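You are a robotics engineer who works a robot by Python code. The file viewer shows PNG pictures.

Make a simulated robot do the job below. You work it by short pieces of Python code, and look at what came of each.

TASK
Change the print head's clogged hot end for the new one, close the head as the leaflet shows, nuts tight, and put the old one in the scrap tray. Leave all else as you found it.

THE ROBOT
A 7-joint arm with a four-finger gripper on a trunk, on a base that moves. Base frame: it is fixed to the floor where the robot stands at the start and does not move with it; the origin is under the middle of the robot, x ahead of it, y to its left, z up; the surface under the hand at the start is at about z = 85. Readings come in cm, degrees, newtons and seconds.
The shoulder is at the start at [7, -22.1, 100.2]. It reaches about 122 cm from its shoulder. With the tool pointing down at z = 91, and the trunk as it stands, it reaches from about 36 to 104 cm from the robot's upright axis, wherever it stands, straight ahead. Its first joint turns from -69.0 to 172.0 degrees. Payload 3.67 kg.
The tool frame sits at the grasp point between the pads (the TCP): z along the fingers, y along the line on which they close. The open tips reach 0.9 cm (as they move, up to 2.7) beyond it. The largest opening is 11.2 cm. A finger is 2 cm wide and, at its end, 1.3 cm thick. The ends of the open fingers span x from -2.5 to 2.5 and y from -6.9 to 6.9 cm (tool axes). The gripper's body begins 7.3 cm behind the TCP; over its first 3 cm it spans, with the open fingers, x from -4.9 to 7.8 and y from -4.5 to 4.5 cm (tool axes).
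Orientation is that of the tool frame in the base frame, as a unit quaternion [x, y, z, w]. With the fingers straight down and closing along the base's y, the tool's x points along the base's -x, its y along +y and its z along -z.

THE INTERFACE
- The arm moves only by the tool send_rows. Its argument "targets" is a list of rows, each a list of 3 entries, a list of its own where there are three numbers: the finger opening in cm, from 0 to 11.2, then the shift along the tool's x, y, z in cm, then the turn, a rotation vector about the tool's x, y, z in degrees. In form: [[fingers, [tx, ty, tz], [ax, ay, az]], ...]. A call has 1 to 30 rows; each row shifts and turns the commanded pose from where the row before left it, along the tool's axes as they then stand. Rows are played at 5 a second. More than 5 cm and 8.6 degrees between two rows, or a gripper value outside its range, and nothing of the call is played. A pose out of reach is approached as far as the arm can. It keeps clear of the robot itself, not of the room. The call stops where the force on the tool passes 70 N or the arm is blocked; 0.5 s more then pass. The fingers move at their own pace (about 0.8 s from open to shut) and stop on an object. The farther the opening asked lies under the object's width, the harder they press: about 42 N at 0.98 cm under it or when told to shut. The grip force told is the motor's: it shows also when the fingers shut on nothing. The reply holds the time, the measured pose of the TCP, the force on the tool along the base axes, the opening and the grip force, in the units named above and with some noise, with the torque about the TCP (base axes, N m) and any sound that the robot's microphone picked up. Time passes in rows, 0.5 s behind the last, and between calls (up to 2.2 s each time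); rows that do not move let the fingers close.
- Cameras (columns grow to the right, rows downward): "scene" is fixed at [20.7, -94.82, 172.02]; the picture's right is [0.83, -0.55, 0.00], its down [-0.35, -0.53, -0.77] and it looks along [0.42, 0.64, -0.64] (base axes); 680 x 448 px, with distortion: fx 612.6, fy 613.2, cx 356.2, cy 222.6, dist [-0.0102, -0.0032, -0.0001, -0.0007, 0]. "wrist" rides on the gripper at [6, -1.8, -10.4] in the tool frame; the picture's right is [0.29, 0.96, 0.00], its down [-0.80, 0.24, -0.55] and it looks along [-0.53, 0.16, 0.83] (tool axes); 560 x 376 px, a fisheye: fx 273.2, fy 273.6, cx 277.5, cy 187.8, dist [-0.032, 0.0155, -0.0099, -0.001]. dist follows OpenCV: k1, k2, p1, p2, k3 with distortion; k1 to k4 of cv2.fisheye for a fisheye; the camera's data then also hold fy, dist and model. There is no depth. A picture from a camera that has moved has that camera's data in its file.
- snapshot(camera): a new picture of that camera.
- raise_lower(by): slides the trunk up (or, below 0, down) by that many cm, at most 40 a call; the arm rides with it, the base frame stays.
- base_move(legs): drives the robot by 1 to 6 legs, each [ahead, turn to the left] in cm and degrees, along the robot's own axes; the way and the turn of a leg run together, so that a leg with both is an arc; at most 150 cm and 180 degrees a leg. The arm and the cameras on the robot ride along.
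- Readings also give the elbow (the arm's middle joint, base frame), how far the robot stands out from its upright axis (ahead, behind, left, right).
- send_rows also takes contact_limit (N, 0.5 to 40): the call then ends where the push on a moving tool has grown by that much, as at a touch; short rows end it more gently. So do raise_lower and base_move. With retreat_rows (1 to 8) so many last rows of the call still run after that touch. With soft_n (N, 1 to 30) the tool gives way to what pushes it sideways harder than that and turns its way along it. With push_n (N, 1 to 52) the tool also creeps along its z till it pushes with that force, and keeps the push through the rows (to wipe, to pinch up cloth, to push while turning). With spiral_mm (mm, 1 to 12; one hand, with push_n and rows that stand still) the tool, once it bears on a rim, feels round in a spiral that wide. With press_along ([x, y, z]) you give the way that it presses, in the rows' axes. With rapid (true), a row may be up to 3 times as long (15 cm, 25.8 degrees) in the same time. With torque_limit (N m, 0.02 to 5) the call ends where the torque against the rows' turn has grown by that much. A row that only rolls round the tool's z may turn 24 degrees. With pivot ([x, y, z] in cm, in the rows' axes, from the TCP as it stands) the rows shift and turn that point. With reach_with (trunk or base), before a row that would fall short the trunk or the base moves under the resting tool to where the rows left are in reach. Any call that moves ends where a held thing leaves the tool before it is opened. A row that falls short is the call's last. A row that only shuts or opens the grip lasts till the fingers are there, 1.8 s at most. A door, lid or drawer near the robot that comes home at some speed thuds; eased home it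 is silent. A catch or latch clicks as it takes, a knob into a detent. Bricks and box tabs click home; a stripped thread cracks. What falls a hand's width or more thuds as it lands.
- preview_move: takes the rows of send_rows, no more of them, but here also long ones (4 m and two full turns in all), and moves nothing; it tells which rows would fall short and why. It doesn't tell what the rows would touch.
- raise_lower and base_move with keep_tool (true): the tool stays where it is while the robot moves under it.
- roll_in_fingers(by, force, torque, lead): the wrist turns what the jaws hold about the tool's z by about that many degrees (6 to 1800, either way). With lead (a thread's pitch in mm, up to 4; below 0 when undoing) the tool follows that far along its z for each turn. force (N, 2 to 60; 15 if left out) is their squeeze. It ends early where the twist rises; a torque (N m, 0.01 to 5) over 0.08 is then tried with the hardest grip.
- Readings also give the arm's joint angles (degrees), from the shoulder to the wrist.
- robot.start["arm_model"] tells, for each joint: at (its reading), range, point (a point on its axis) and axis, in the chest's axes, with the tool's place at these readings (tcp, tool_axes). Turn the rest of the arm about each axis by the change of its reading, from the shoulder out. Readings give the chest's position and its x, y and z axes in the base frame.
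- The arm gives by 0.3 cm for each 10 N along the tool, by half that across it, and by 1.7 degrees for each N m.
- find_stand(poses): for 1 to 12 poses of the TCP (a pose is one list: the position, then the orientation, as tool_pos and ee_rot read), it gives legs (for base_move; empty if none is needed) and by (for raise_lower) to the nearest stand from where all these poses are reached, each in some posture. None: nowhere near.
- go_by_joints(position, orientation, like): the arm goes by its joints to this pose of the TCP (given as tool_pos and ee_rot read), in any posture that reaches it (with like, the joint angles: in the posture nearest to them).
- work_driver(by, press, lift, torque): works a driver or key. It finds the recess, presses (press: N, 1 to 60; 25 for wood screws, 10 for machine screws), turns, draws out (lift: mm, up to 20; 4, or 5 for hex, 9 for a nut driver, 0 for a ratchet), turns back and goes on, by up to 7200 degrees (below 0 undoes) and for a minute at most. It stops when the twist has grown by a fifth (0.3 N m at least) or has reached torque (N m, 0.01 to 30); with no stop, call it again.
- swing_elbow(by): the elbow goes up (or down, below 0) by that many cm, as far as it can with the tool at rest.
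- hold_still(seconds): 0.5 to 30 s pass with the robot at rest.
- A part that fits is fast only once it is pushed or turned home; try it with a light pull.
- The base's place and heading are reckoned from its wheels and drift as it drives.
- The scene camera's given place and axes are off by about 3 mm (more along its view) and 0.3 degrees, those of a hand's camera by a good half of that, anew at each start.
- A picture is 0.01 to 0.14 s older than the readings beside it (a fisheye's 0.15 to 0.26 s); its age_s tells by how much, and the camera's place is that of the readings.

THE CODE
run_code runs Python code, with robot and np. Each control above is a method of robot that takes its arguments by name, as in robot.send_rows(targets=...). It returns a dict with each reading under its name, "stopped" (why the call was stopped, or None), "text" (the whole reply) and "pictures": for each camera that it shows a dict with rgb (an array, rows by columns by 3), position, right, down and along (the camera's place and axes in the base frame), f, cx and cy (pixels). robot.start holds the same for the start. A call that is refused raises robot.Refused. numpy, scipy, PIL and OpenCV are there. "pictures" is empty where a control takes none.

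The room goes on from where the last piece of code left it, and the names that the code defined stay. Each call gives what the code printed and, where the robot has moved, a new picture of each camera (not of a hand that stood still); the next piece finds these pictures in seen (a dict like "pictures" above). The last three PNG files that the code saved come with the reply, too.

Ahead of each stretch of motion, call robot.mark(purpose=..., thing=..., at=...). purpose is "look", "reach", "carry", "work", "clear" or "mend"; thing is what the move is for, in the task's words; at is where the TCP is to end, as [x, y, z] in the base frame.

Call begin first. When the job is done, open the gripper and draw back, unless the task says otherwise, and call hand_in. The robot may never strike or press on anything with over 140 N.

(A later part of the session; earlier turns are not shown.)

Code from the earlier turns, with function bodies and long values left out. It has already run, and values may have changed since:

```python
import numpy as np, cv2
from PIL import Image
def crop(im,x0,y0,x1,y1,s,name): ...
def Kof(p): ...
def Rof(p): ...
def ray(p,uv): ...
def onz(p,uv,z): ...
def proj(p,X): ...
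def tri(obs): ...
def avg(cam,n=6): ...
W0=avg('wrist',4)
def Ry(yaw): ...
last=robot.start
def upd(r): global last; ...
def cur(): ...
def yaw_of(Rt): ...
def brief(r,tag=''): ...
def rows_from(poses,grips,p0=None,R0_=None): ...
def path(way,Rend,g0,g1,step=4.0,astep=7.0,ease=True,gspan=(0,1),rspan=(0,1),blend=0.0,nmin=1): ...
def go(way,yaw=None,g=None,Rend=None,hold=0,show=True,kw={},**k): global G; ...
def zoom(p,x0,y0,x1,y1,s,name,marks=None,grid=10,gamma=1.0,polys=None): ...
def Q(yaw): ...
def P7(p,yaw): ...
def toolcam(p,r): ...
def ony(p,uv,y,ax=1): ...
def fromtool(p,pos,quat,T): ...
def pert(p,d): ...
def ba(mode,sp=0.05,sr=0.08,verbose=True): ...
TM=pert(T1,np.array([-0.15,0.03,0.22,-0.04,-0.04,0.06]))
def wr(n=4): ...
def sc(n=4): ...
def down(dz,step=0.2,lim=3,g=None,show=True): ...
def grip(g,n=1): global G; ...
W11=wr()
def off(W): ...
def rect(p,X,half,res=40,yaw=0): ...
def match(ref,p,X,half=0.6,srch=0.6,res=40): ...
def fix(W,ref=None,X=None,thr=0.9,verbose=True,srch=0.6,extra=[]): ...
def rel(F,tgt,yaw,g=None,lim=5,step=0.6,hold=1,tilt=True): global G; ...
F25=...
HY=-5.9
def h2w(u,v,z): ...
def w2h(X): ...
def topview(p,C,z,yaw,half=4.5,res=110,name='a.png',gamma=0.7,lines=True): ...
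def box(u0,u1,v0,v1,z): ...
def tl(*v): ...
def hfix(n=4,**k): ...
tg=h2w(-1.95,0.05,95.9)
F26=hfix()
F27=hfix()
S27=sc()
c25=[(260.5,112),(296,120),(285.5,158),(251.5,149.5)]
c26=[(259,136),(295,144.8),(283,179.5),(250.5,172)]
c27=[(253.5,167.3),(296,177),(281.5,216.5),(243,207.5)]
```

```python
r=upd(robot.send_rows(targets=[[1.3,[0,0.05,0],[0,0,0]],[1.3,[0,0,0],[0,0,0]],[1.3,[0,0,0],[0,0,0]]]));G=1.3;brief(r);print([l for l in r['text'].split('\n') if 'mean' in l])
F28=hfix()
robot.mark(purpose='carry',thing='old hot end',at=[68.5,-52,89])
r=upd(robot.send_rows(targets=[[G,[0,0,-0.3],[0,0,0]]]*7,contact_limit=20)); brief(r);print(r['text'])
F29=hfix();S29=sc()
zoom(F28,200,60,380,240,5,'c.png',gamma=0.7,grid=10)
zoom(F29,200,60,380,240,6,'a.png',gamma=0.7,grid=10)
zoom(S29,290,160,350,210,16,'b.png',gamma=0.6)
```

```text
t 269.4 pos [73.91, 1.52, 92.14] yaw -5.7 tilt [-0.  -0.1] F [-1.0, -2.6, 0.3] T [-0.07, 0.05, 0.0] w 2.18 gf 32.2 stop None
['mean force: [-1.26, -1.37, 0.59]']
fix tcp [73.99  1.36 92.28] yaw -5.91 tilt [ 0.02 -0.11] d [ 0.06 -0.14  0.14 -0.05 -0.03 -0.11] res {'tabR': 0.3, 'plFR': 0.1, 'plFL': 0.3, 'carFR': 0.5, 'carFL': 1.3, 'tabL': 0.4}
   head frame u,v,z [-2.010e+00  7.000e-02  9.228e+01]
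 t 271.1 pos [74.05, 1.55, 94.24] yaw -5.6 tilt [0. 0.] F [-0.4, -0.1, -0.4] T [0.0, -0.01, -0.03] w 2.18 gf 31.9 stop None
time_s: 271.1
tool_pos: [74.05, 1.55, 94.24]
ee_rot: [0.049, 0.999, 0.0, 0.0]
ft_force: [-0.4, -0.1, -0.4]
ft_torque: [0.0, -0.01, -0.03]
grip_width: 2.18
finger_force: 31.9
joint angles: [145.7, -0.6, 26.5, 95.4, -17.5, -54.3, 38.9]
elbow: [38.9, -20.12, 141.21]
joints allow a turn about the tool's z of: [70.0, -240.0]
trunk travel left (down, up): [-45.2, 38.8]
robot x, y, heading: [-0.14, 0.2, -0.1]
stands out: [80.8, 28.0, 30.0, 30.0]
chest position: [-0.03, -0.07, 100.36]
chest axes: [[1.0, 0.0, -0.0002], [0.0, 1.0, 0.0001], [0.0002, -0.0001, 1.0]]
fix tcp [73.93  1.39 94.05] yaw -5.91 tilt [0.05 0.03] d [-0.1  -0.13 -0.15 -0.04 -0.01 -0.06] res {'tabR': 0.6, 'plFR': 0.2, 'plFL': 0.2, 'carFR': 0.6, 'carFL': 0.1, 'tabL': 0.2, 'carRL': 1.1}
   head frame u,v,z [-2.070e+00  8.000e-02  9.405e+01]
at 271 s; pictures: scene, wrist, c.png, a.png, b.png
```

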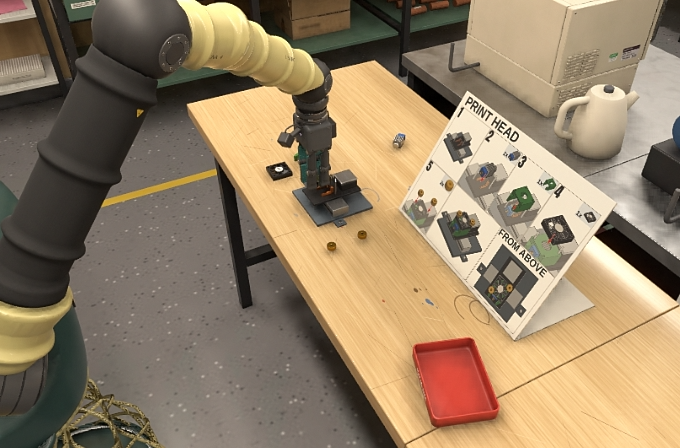

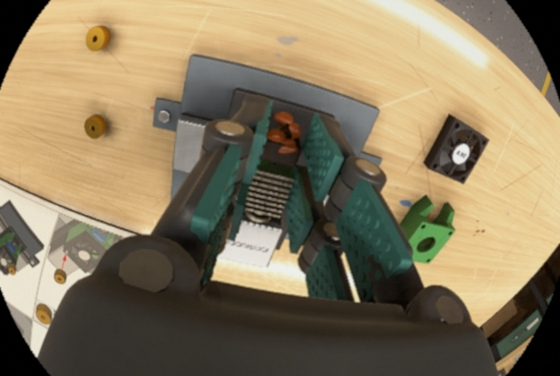

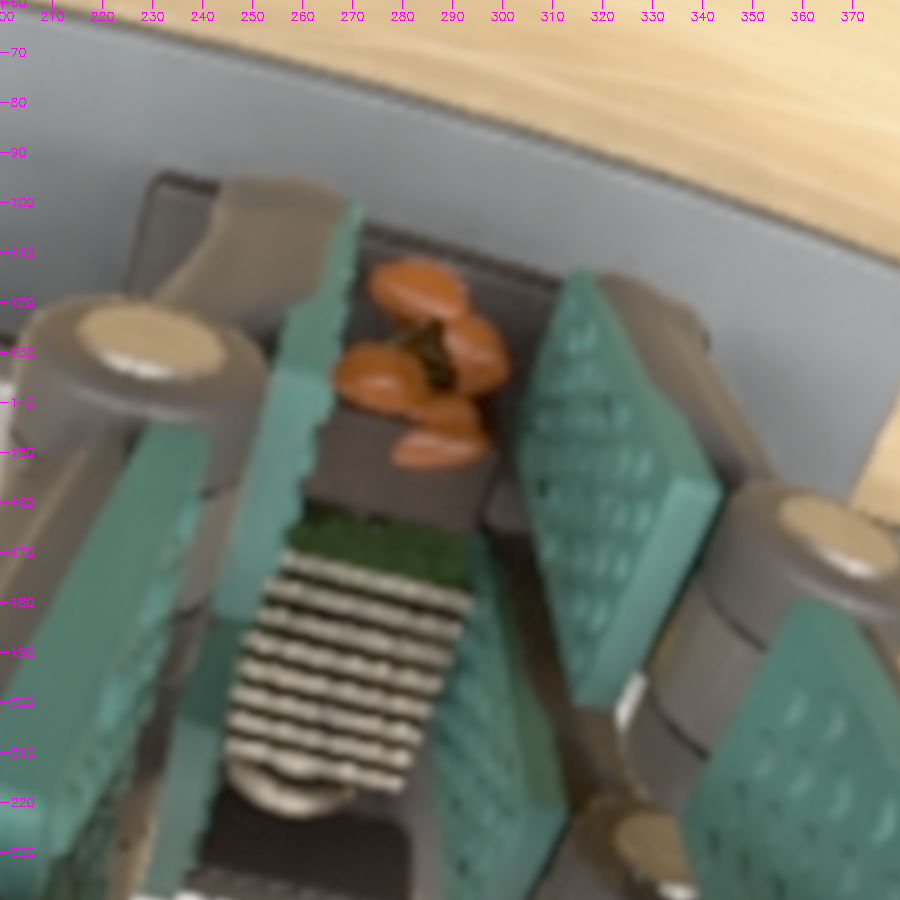

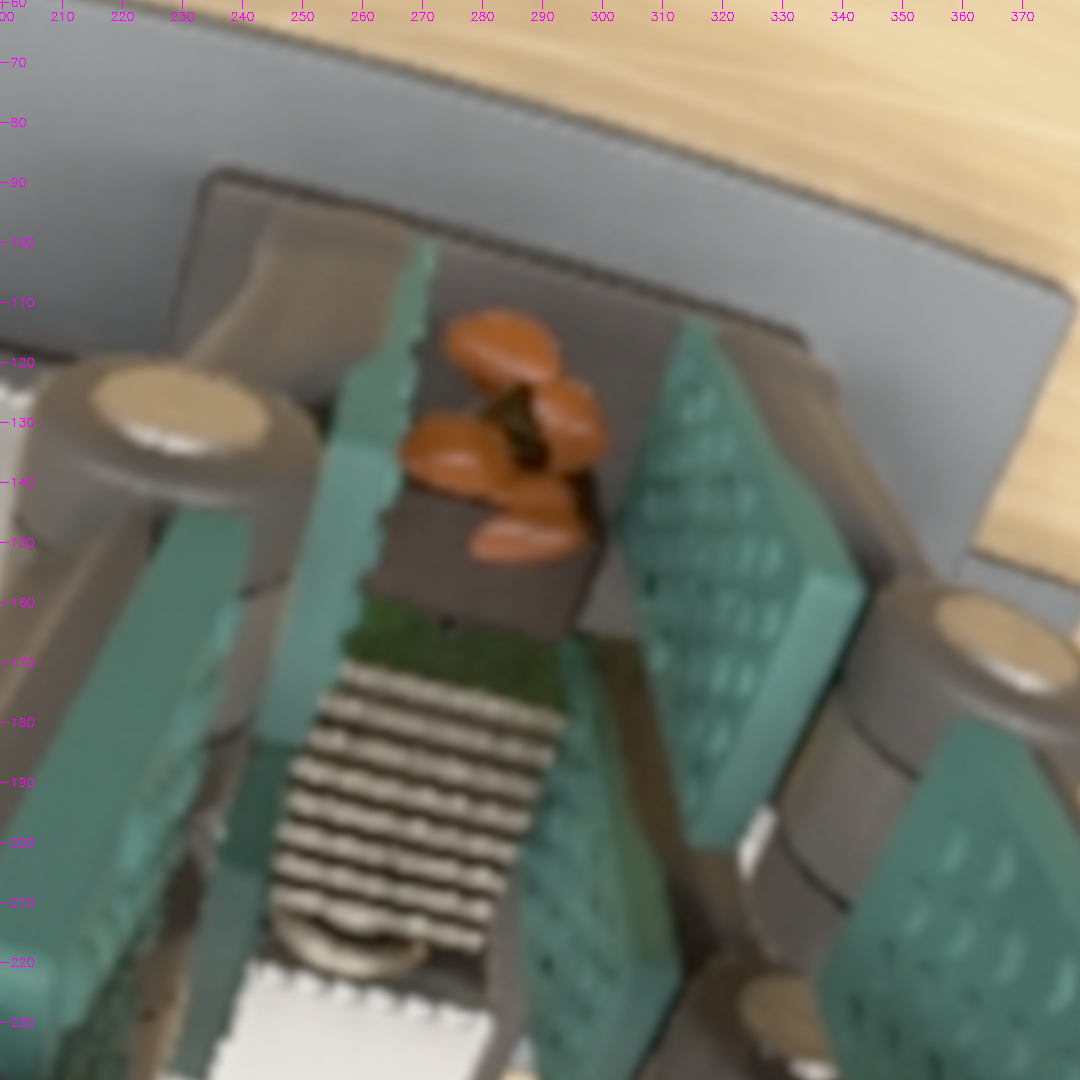

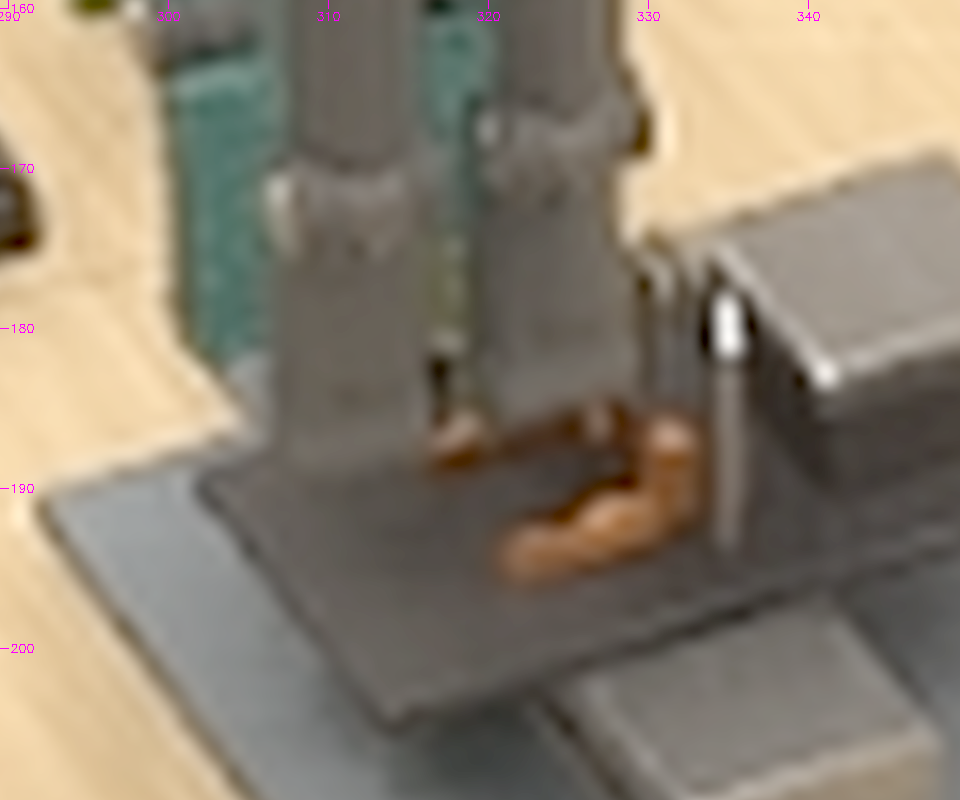

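```python
S=sc(8)
TR=onz(S,[(412,345),(474,337),(500,411),(433,427)],87.7);print(TR.round(1),TR.mean(0))
zoom(S,400,325,510,440,8,'a.png',gamma=0.8)
W0c=fromtool(W0,robot.start['tool_pos'],robot.start['ee_rot'],TM)
def wall(p,A,B,z0,z1,res=60):
    L=np.linalg.norm((B-A)[:2]);s=np.linspace(-0.05,1.05,int(L*res));z=np.linspace(z1,z0,int((z1-z0)*res))
    P=A[None,None,:]+(B-A)[None,None,:]*s[None,:,None]+np.zeros((len(z),1,1));P[...,2]=z[:,None]
    uv=proj(p,P.reshape(-1,3)).astype(np.float32).reshape(len(z),len(s),2)
    return cv2.remap(p['rgb'],uv[...,0],uv[...,1],cv2.INTER_CUBIC)
Image.fromarray(np.vstack([wall(W0c,TR[0],TR[3],84,89.5),wall(S,TR[0],TR[3],84,89.5)])).save('b.png')
zoom(W11,440,260,540,376,8,'c.png',gamma=0.8)
```

```text
[[ 66.4 -44.   87.7]
 [ 76.5 -48.6  87.7]
 [ 69.9 -62.   87.7]
 [ 59.4 -58.4  87.7]] [ 68.06667975 -53.26312757  87.7       ]
at 271 s; pictures: a.png, b.png, c.png
```

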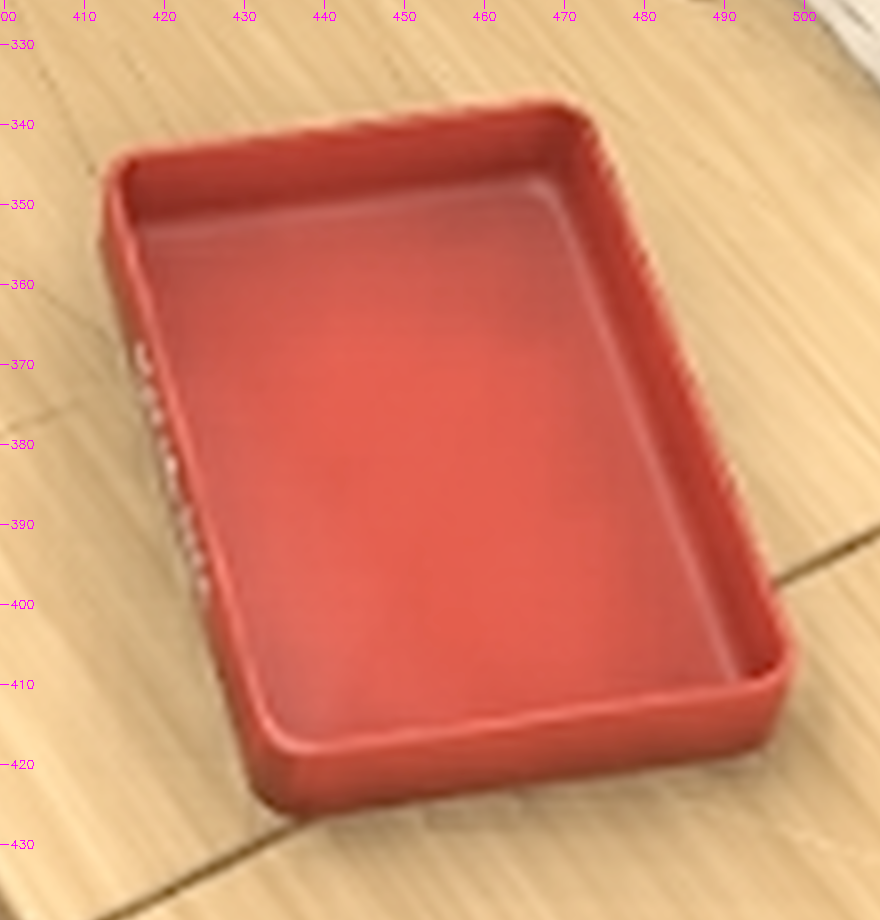

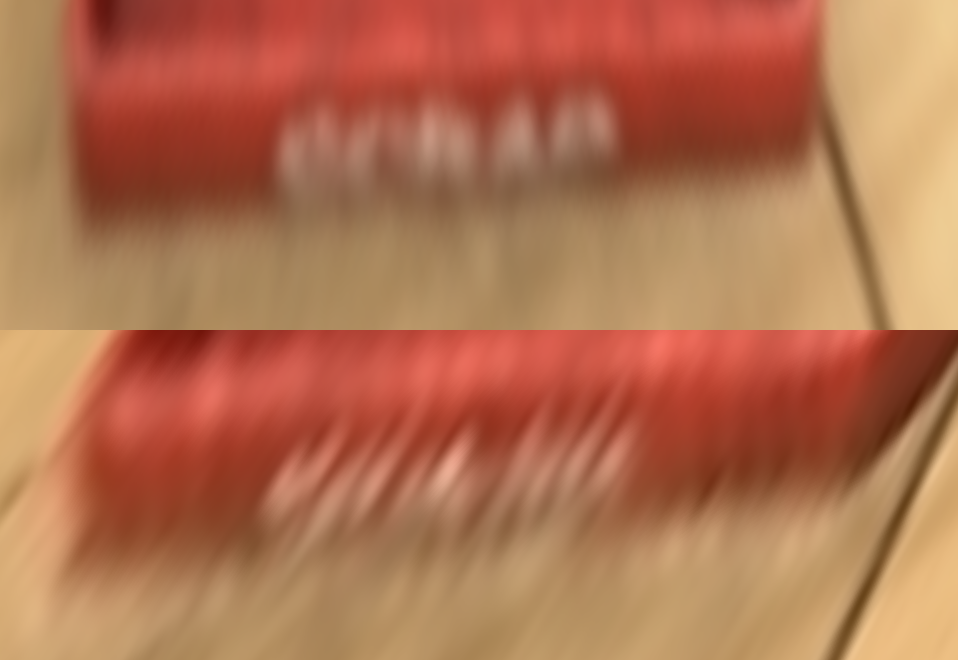

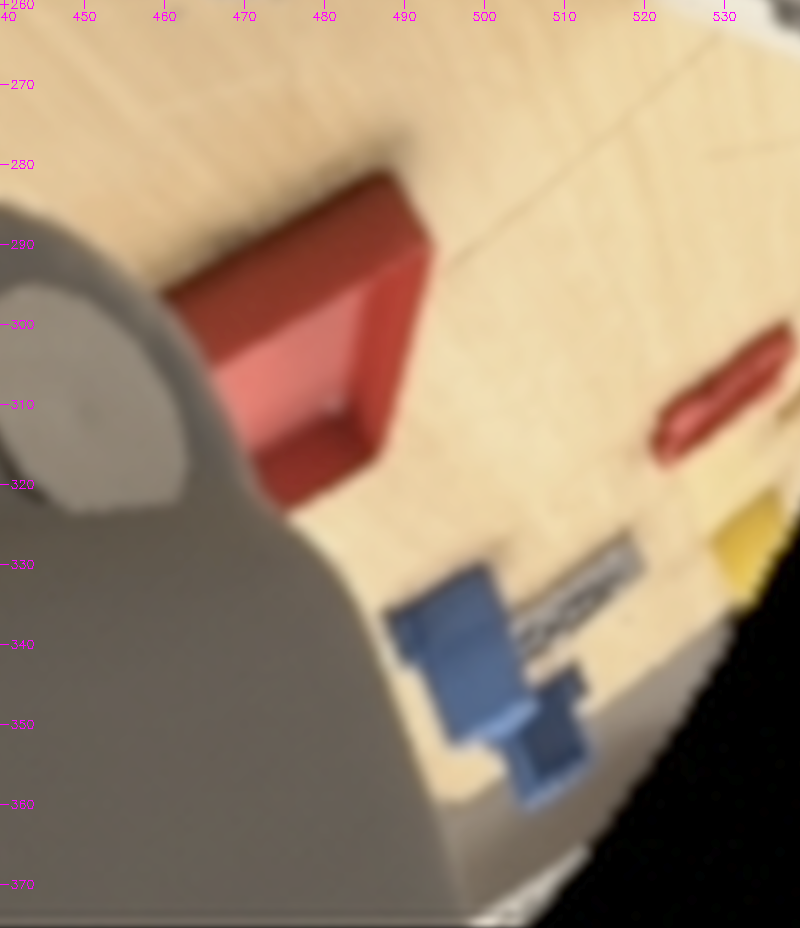

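```python
p=cur()[0]
r=upd(robot.send_rows(targets=[[G,[0,0,-0.5],[0,0,0]]]*4,contact_limit=8)); brief(r)
p=cur()[0]
r=go([[p[0],p[1],100.5],[68,-51.5,99],[68,-51.5,90.6]],yaw=-22,blend=3.5,rspan=(0.1,0.9))
S30=sc(8);W30=wr()
zoom(S30,295,165,345,210,20,'b.png',gamma=0.6)
```

```text
t 272.4 pos [73.94, 1.36, 96.15] yaw -5.6 tilt [0. 0.] F [0.5, -0.5, -0.2] T [0.0, 0.01, 0.04] w 2.18 gf 32.1 stop None
 t 277.1 pos [67.81, -51.42, 90.77] yaw -21.9 tilt [-0.2 -0.1] F [0.0, -0.2, -0.4] T [0.01, 0.03, -0.04] w 2.18 gf 31.9 stop None
at 277 s; pictures: scene, wrist, b.png
```

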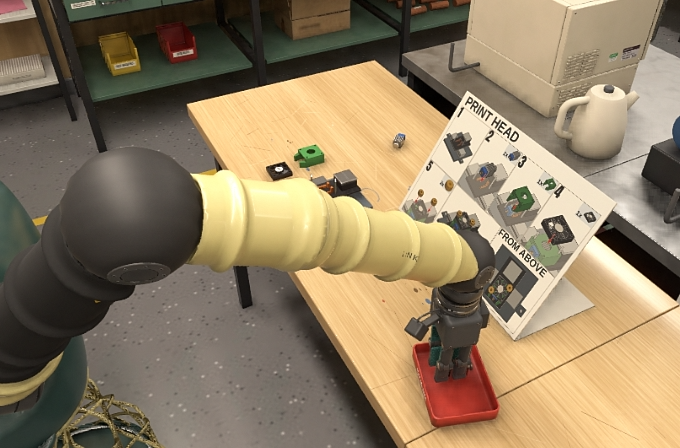

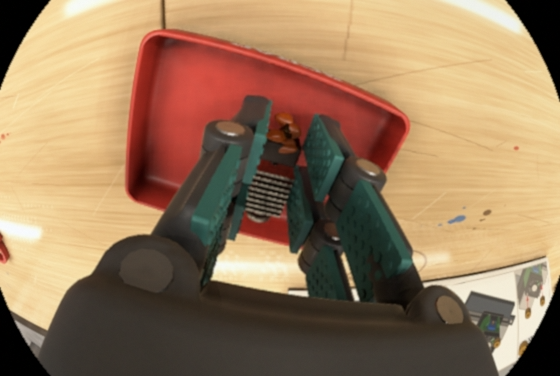

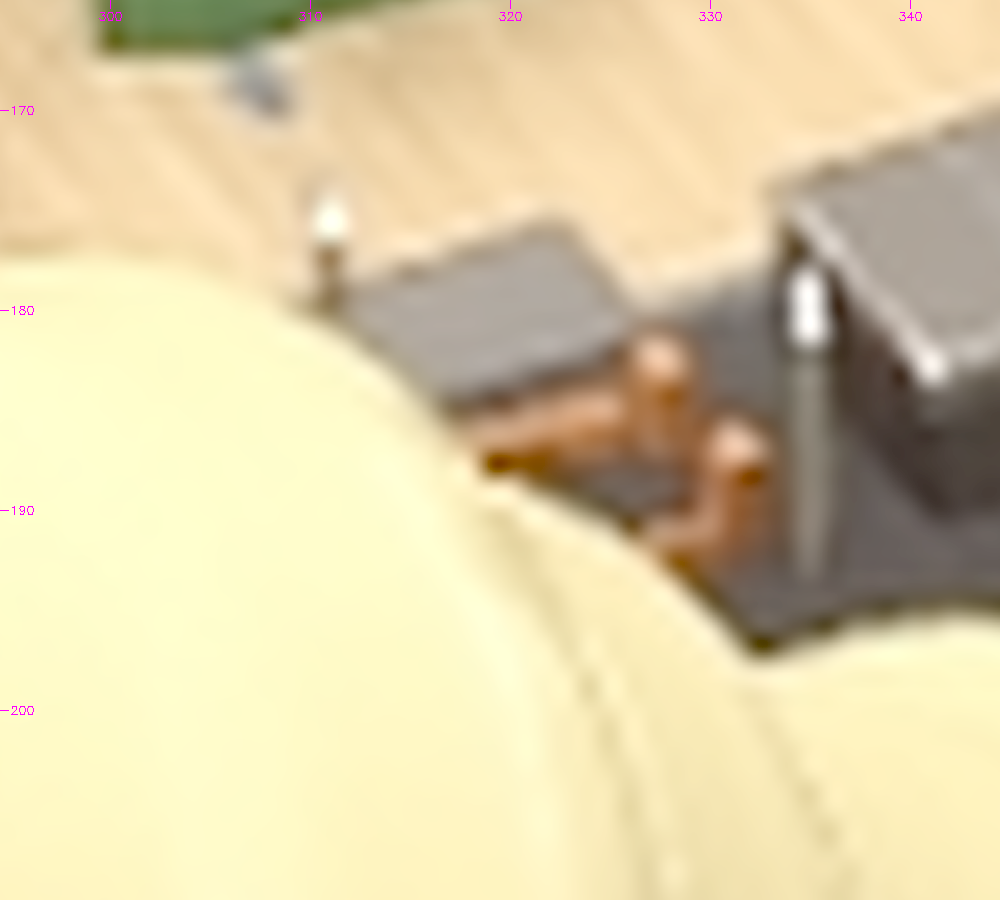

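```python
Wt=W30
rim=onz(Wt,[(262,240),(290,65)],87.7); print('rim in tool',Wt['Rt'].inv().apply(rim-Wt['tcp']).round(1))
a=onz(S30,(395.7,144.8),86.4)[0];b=onz(S30,(401.3,134.5),87.3)[0];print(a,b,np.degrees(np.arctan2(*(b-a)[1::-1])),np.linalg.norm(b-a))
r=down(last['tool_pos'][2]-88.5,0.25,3)
if r['stopped'] and r['tool_pos'][2]<89.6:
    robot.mark(purpose='clear',thing='old hot end',at=[68,-51.5,98])
    grip(3.6)
    W31=wr(); zoom(W31,200,60,380,260,5,'a.png',gamma=0.7,grid=10)
```

```text
rim in tool [[-7.   0.9  3.1]
 [ 4.3 -0.7  3.1]]
[103.11453943  10.29243834  86.4       ] [106.38802647  12.33713459  87.3       ] 31.989859607604686 3.9631427118258027
down t 279.4 pos [67.89, -51.38, 89.27] yaw -21.9 tilt [-0.4 -0. ] F [-0.8, -0.2, -1.0] T [0.02, 0.02, 0.0] w 2.18 gf 32.4 stop stopped in row 9: the force on the tool changed by as much as was asked; the commanded pose now lies on the row's line, as far along as the tool got
grip t 280.3 pos [67.9, -51.35, 89.26] yaw -21.9 tilt [-0.4 -0. ] F [-0.7, 0.2, 0.7] T [0.0, -0.02, -0.01] w 3.63 gf 0.2 stop None
at 280 s; pictures: scene, wrist, a.png
```

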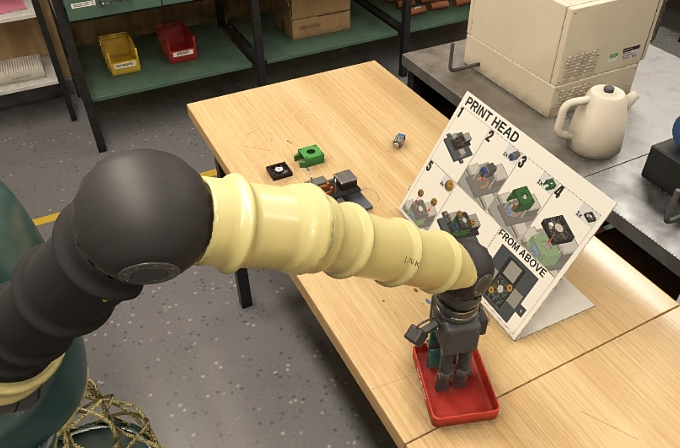

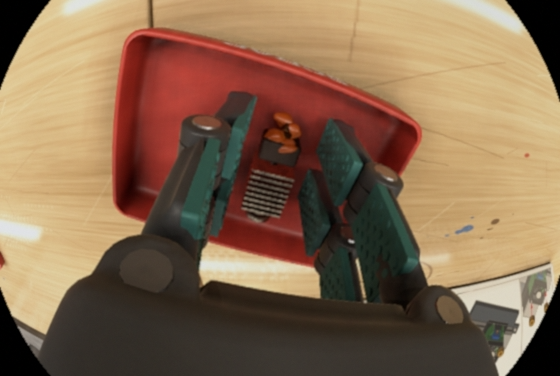

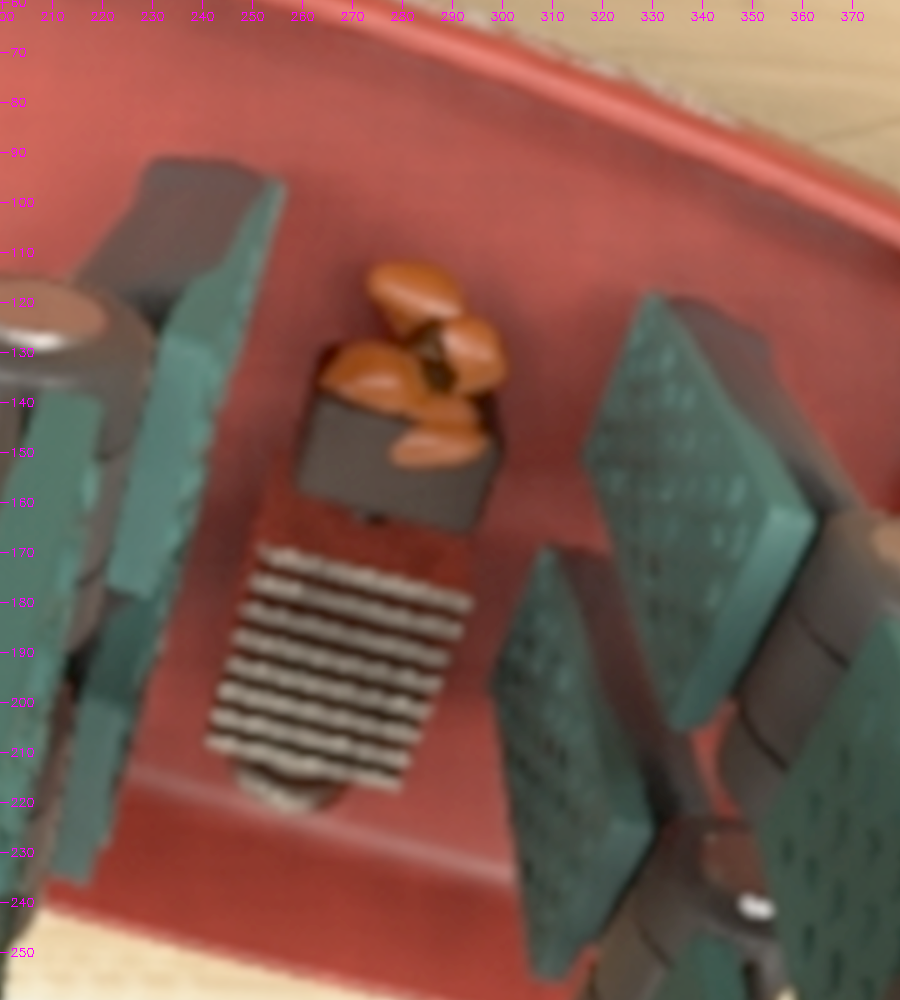

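```python
def prev(seq):
    p,Rc=cur();poses=[];y0=yaw_of(Rc)
    for q,y in seq:
        n=int(max(1,np.ceil(abs(y-y0)/20),np.ceil(np.linalg.norm(np.array(q)-p)/12)))
        for i in range(1,n+1): poses.append((p+(np.array(q)-p)*i/n,Ry(y0+(y-y0)*i/n)))
        p=np.array(q,float);y0=y
    rows=rows_from(poses,[G]*len(poses));print(len(rows),robot.preview_move(targets=rows)['text'])
p=cur()[0]
for b in (10,14):
  for yw in (-148,212,32):
    print(b,yw);prev([([p[0],p[1],100],-22),([106.5-b,12.4,100],yw),([106.5-b,12.4,88.9],yw),([106.5-b,12.4,100],yw),([74-b,1.3,100],-6 if yw!=32 else 174)])
print(last['text'])
```

```text
10 -148
18 every row is in reach
10 212
26 would fall short: row 13, 15 (row 13: joint 7 at its end (1 is at the shoulder); short by 0.7 cm and 2.0 degrees; another posture of the arm reaches the last pose; with reach_with the robot looks for a place from which the rows are in reach)
10 32
17 every row is in reach
14 -148
18 every row is in reach
14 212
26 every row is in reach
14 32
17 every row is in reach
time_s: 280.3
tool_pos: [67.9, -51.35, 89.26]
ee_rot: [0.19, 0.982, -0.001, -0.003]
ft_force: [-0.7, 0.2, 0.7]
mean force: [0.13, 0.1, 0.01]
ft_torque: [0.0, -0.02, -0.01]
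grip_width: 3.63
finger_force: 0.2
joint angles: [155.7, 32.9, -6.1, 102.5, -34.9, -52.2, 24.2]
elbow: [28.28, -50.87, 138.34]
joints allow a turn about the tool's z of: [220.0, -220.0]
trunk travel left (down, up): [-45.3, 38.7]
robot x, y, heading: [-0.14, 0.2, -0.1]
stands out: [73.5, 28.0, 30.0, 59.6]
chest position: [-0.01, 0.01, 100.46]
chest axes: [[1.0, 0.0, -0.0002], [0.0, 1.0, 0.0006], [0.0002, -0.0006, 1.0]]
at 280 s; pictures: scene, wrist
```

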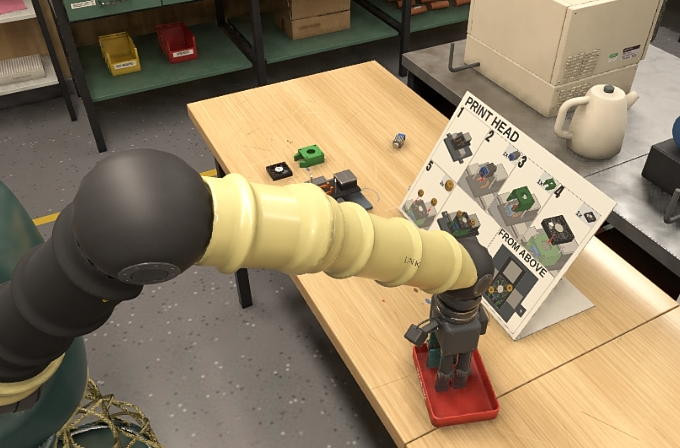

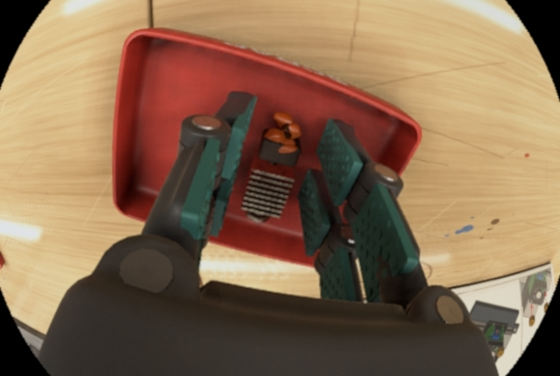

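```python
p=cur()[0]
robot.mark(purpose='reach',thing='new hot end',at=[105.5,12,96])
r=go([[p[0],p[1],100],[76,-12,101],[92,11.8,99]],yaw=-148,g=4.0,gspan=(0.2,1),blend=8,rspan=(0.1,1.0),astep=8,step=4.5)
print(r['text'])
W32=wr();S32=sc()
```

```text
t 285.4 pos [92.15, 11.72, 98.89] yaw -148.1 tilt [ 0.  -0.1] F [0.6, 0.1, 0.6] T [-0.01, -0.02, -0.03] w 4.02 gf 0.0 stop None
time_s: 285.4
tool_pos: [92.15, 11.72, 98.89]
ee_rot: [0.961, 0.275, 0.0, 0.001]
ft_force: [0.6, 0.1, 0.6]
ft_torque: [-0.01, -0.02, -0.03]
grip_width: 4.02
finger_force: 0.0
joint angles: [128.6, -18.4, 10.8, 49.3, 2.7, -77.1, 168.5]
elbow: [47.81, -4.84, 128.21]
joints allow a turn about the tool's z of: [0.0, -360.0]
trunk travel left (down, up): [-45.3, 38.7]
robot x, y, heading: [-0.14, 0.2, -0.1]
stands out: [98.6, 28.0, 30.0, 30.6]
chest position: [0.01, 0.07, 100.48]
chest axes: [[1.0, -0.0001, -0.0002], [0.0001, 1.0, 0.0001], [0.0002, -0.0001, 1.0]]
at 285 s; pictures: scene, wrist
```

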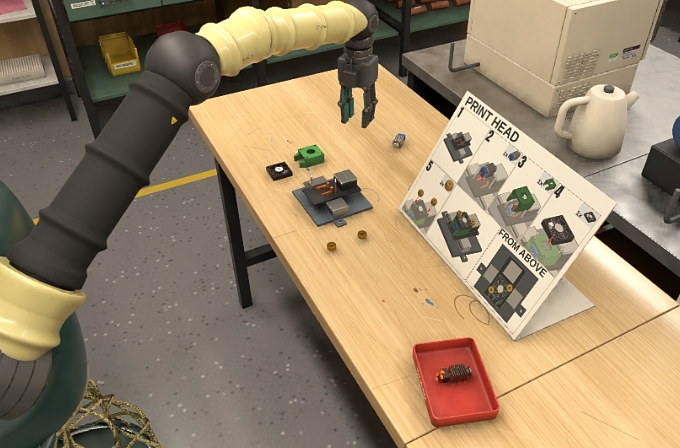

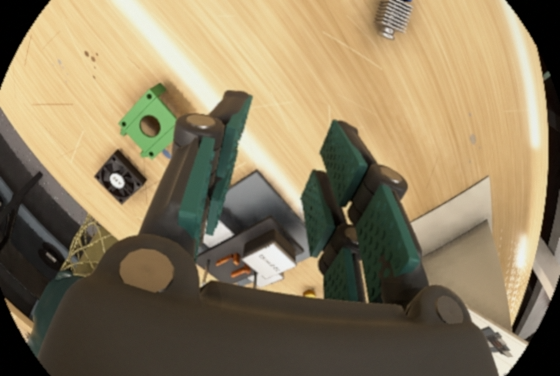

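```python
zoom(S32,295,165,345,210,20,'b.png',gamma=0.6)
r=upd(robot.base_move(legs=[[13,0]])); print(r['text'])
W33=wr();S33=sc()
zoom(W33,200,60,380,240,6,'a.png',gamma=0.8,grid=10)
```

```text
time_s: 287.1
tool_pos: [105.2, 11.59, 98.97]
ee_rot: [0.962, 0.273, 0.002, 0.002]
ft_force: [1.0, 0.2, 0.1]
ft_torque: [0.01, 0.0, 0.0]
grip_width: 4.02
finger_force: 0.1
joint angles: [128.8, -18.4, 10.7, 49.7, 2.8, -76.6, 168.8]
elbow: [60.77, -4.96, 128.54]
trunk travel left (down, up): [-45.3, 38.7]
robot x, y, heading: [13.05, 0.1, -0.0]
stands out: [98.6, 28.0, 30.0, 30.6]
chest position: [13.26, -0.01, 100.45]
chest axes: [[1.0, -0.0002, 0.0], [0.0002, 1.0, 0.0001], [0.0, -0.0001, 1.0]]
at 287 s; pictures: scene, wrist, b.png, a.png
```

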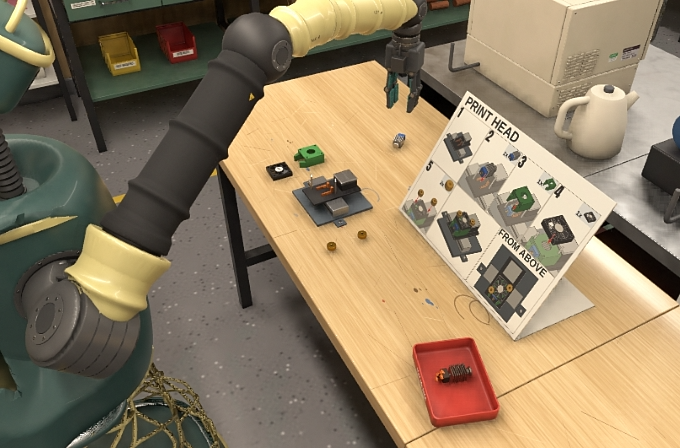

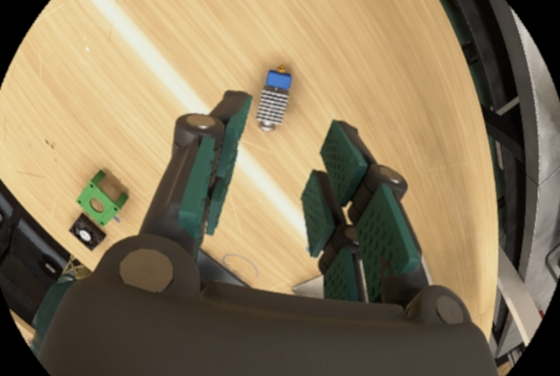

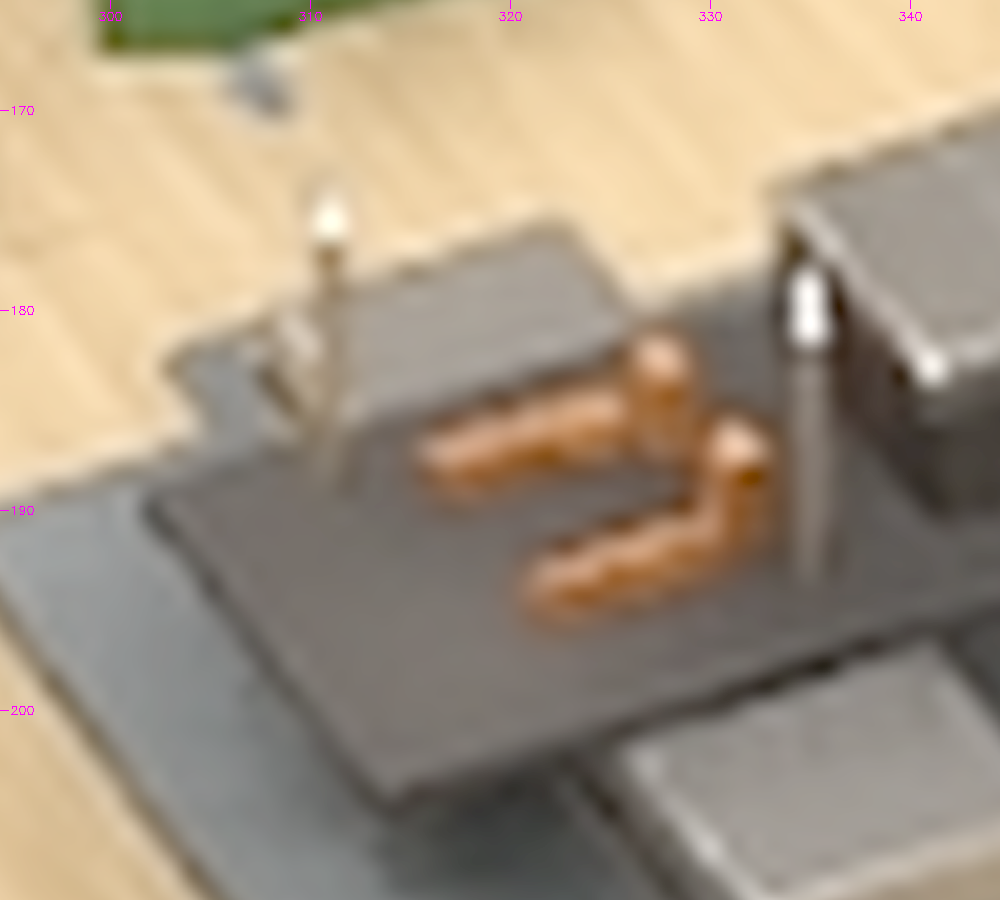

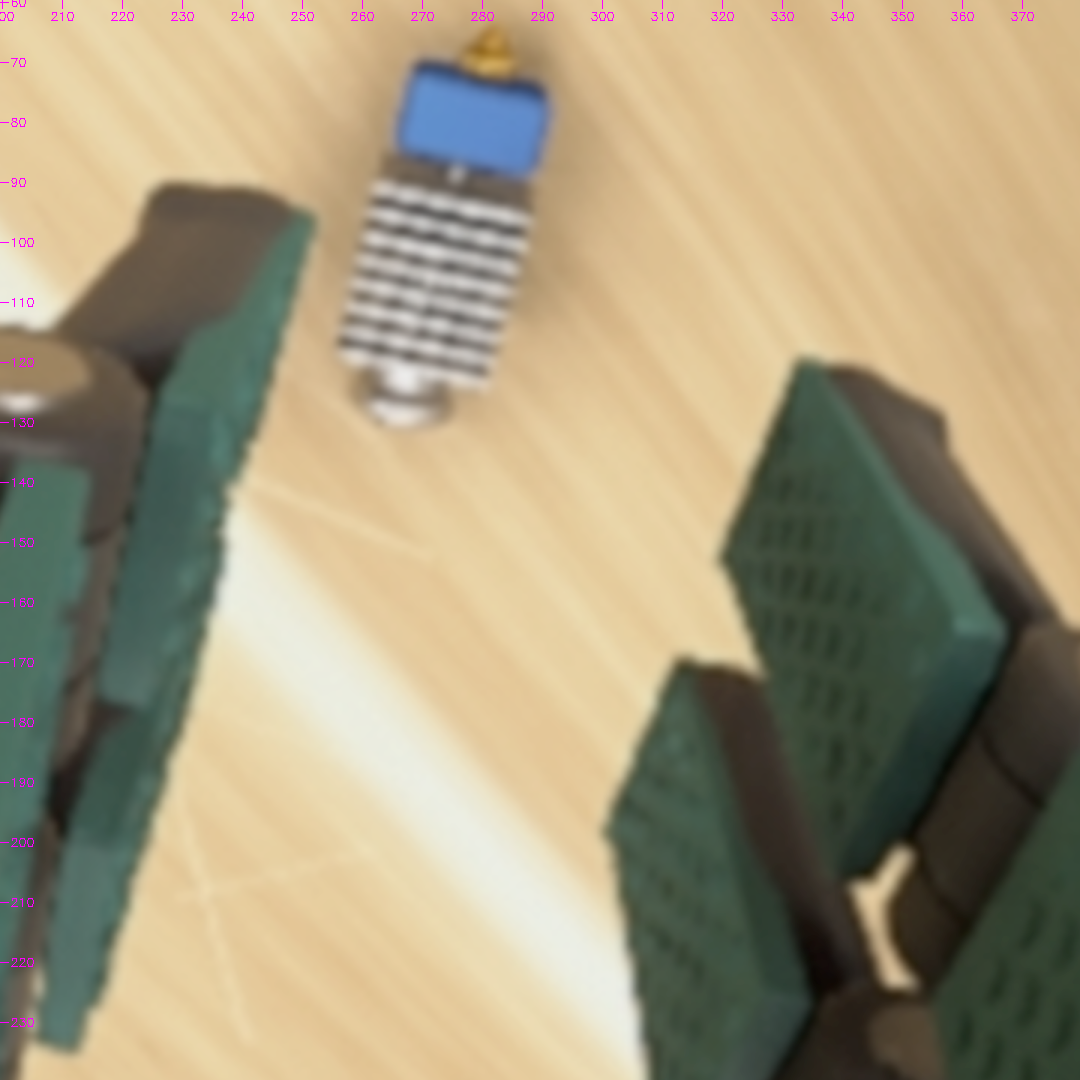

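```python
def hs_pose(W,c,z):
    P=onz(W,c,z); fr=(P[0]+P[1])/2; re=(P[2]+P[3])/2
    hd=[np.degrees(np.arctan2(*(P[0]-P[3])[1::-1])),np.degrees(np.arctan2(*(P[1]-P[2])[1::-1])),np.degrees(np.arctan2(*(P[1]-P[0])[1::-1]))+90,np.degrees(np.arctan2(*(P[2]-P[3])[1::-1]))+90]
    print('centre',P.mean(0).round(2),'len %.2f'%np.linalg.norm(fr-re),'wid %.2f %.2f'%(np.linalg.norm(P[0]-P[1]),np.linalg.norm(P[2]-P[3])),'heading',np.round(hd,1))
    return P.mean(0),np.mean(hd)
c31=[(251,167.7),(294.3,178.3),(279.5,218.3),(240.3,208.5)]
print('old in tool',ony(TM,c31,1.35,2).round(2))
for z in (87.3,87.5,87.7): C,hd=hs_pose(W33,[(262,89.3),(288.5,94.3),(281,125),(255.5,119)],z)
C,hd=hs_pose(W33,[(262,89.3),(288.5,94.3),(281,125),(255.5,119)],87.5)
d=np.array([np.cos(np.radians(hd)),np.sin(np.radians(hd)),0])
T=C+1.98*d; print(T,hd-180)
r=rel(W33,[T[0],T[1],91.6],hd-180,g=4.0,lim=None,step=1.6,hold=2)
print(r['joint angles'])
W34=wr()
zoom(W34,200,60,380,240,6,'a.png',gamma=0.8,grid=10)
```

```text
old in tool [[-0.75 -1.17  1.35]
 [-0.72  1.03  1.35]
 [-3.4   1.09  1.35]
 [-3.36 -1.13  1.35]]
centre [104.6   11.61  87.3 ] len 2.72 wid 2.19 2.22 heading [35.2 35.8 36.8 33.6]
centre [104.65  11.65  87.5 ] len 2.69 wid 2.17 2.20 heading [35.2 35.8 36.8 33.6]
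centre [104.69  11.69  87.7 ] len 2.67 wid 2.15 2.18 heading [35.2 35.8 36.8 33.6]
centre [104.65  11.65  87.5 ] len 2.69 wid 2.17 2.20 heading [35.2 35.8 36.8 33.6]
[106.26084556  12.79402923  87.5       ] -144.67758393226927
rel t 288.7 pos [106.39, 12.8, 91.57] yaw -144.4 tilt [-0.  -0.3] F [-0.6, 0.0, -0.3] T [-0.01, 0.0, -0.01] w 4.02 gf 0.0 stop None
[123.8, -19.5, 10.0, 49.2, 2.2, -72.6, 165.5]
at 289 s; pictures: scene, wrist, a.png
```

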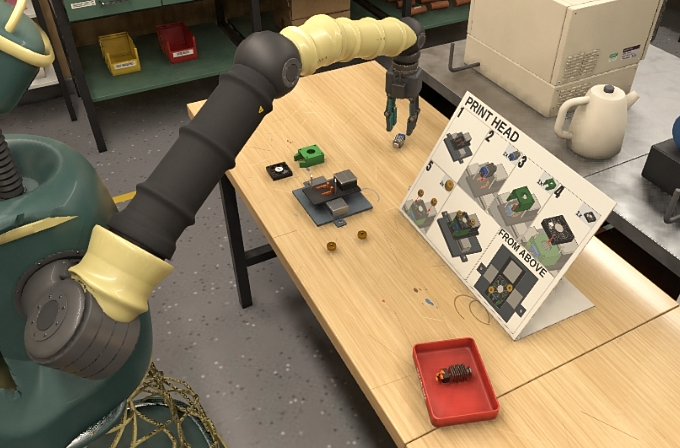

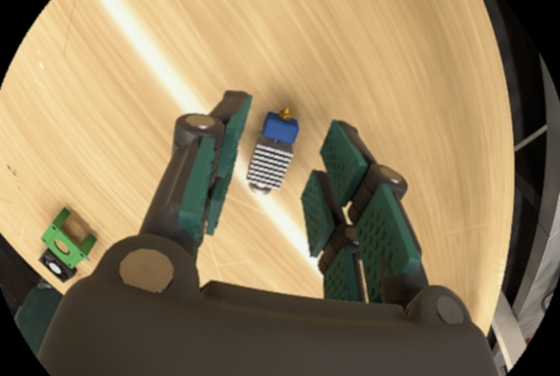

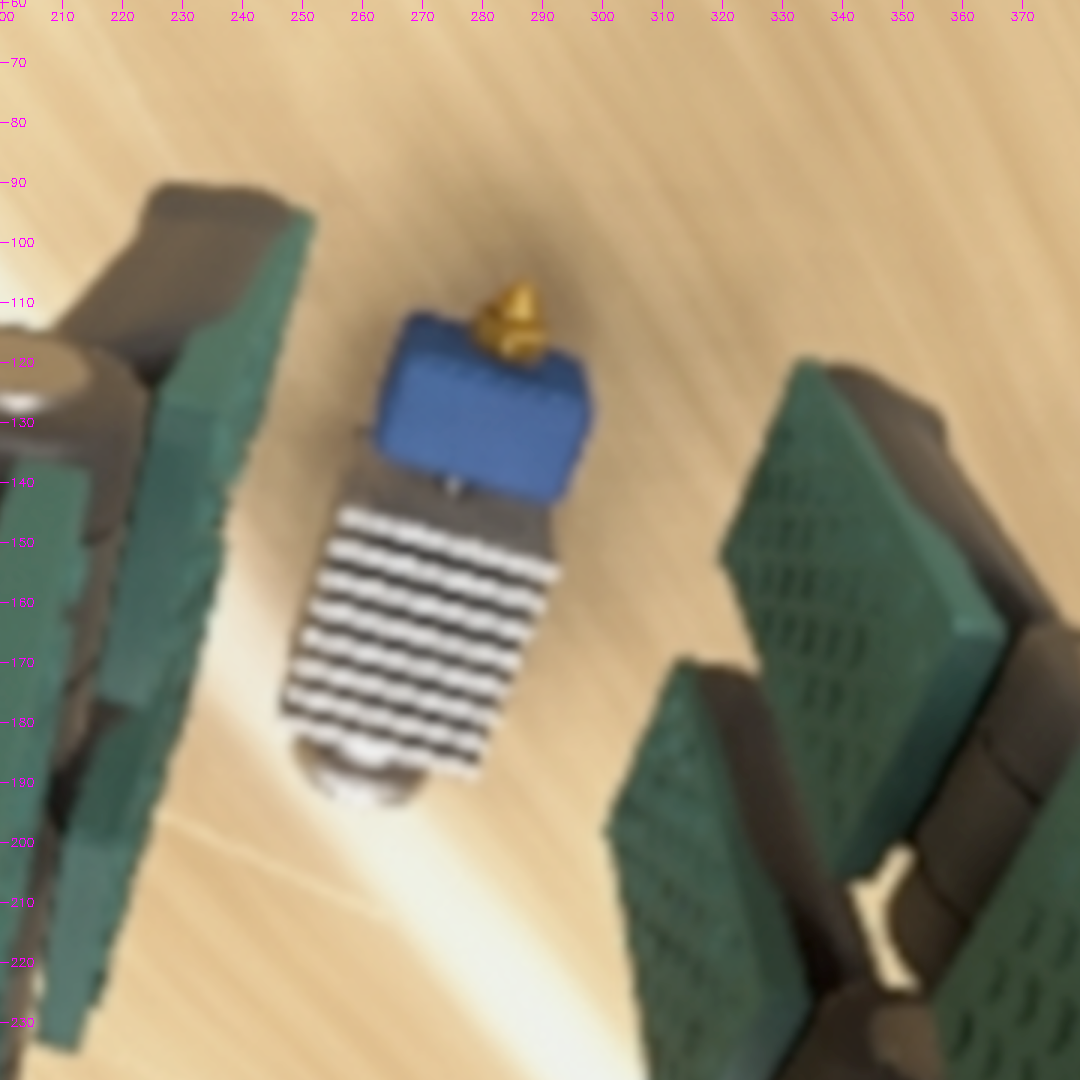

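```python
c34=[(256.3,143.5),(293.5,153),(279.3,190),(245.5,181.3)]
for z in (87.2,87.4,87.6): hs_pose(W34,c34,z)
for a,b in zip([(262,89.3),(288.5,94.3),(281,125),(255.5,119)],c34): print(tri([(W33,a),(W34,b)])[0].round(2))
C,hd=hs_pose(W34,c34,87.45)
print('in tool',W34['Rt'].inv().apply(C-W34['tcp']).round(2))
d=np.array([np.cos(np.radians(hd)),np.sin(np.radians(hd)),0])
T=C+1.98*d
r=rel(W34,[T[0],T[1],88.75],hd-180,g=3.4,lim=4,step=0.6,hold=1)
W35=wr()
zoom(W35,200,60,380,260,5,'a.png',gamma=0.8,grid=10,marks=c31)
```

```text
centre [104.61  11.45  87.2 ] len 2.76 wid 2.28 2.25 heading [35.4 34.8 36.3 35. ]
centre [104.68  11.54  87.4 ] len 2.72 wid 2.25 2.22 heading [35.4 34.8 36.3 35. ]
centre [104.76  11.62  87.6 ] len 2.68 wid 2.21 2.18 heading [35.4 34.8 36.3 35. ]
[105.11  13.26  87.43]
[106.47  11.57  87.68]
[104.19   9.91  87.47]
[103.    11.77  87.59]
centre [104.7   11.56  87.45] len 2.71 wid 2.24 2.21 heading [35.4 34.8 36.3 35. ]
in tool [-2.04 -0.    4.14]
rel t 290.5 pos [106.18, 12.91, 88.8] yaw -144.4 tilt [-0.1 -0.1] F [-0.4, 0.8, 0.5] T [-0.01, 0.0, -0.02] w 3.42 gf 0.1 stop None
at 291 s; pictures: scene, wrist, a.png
```

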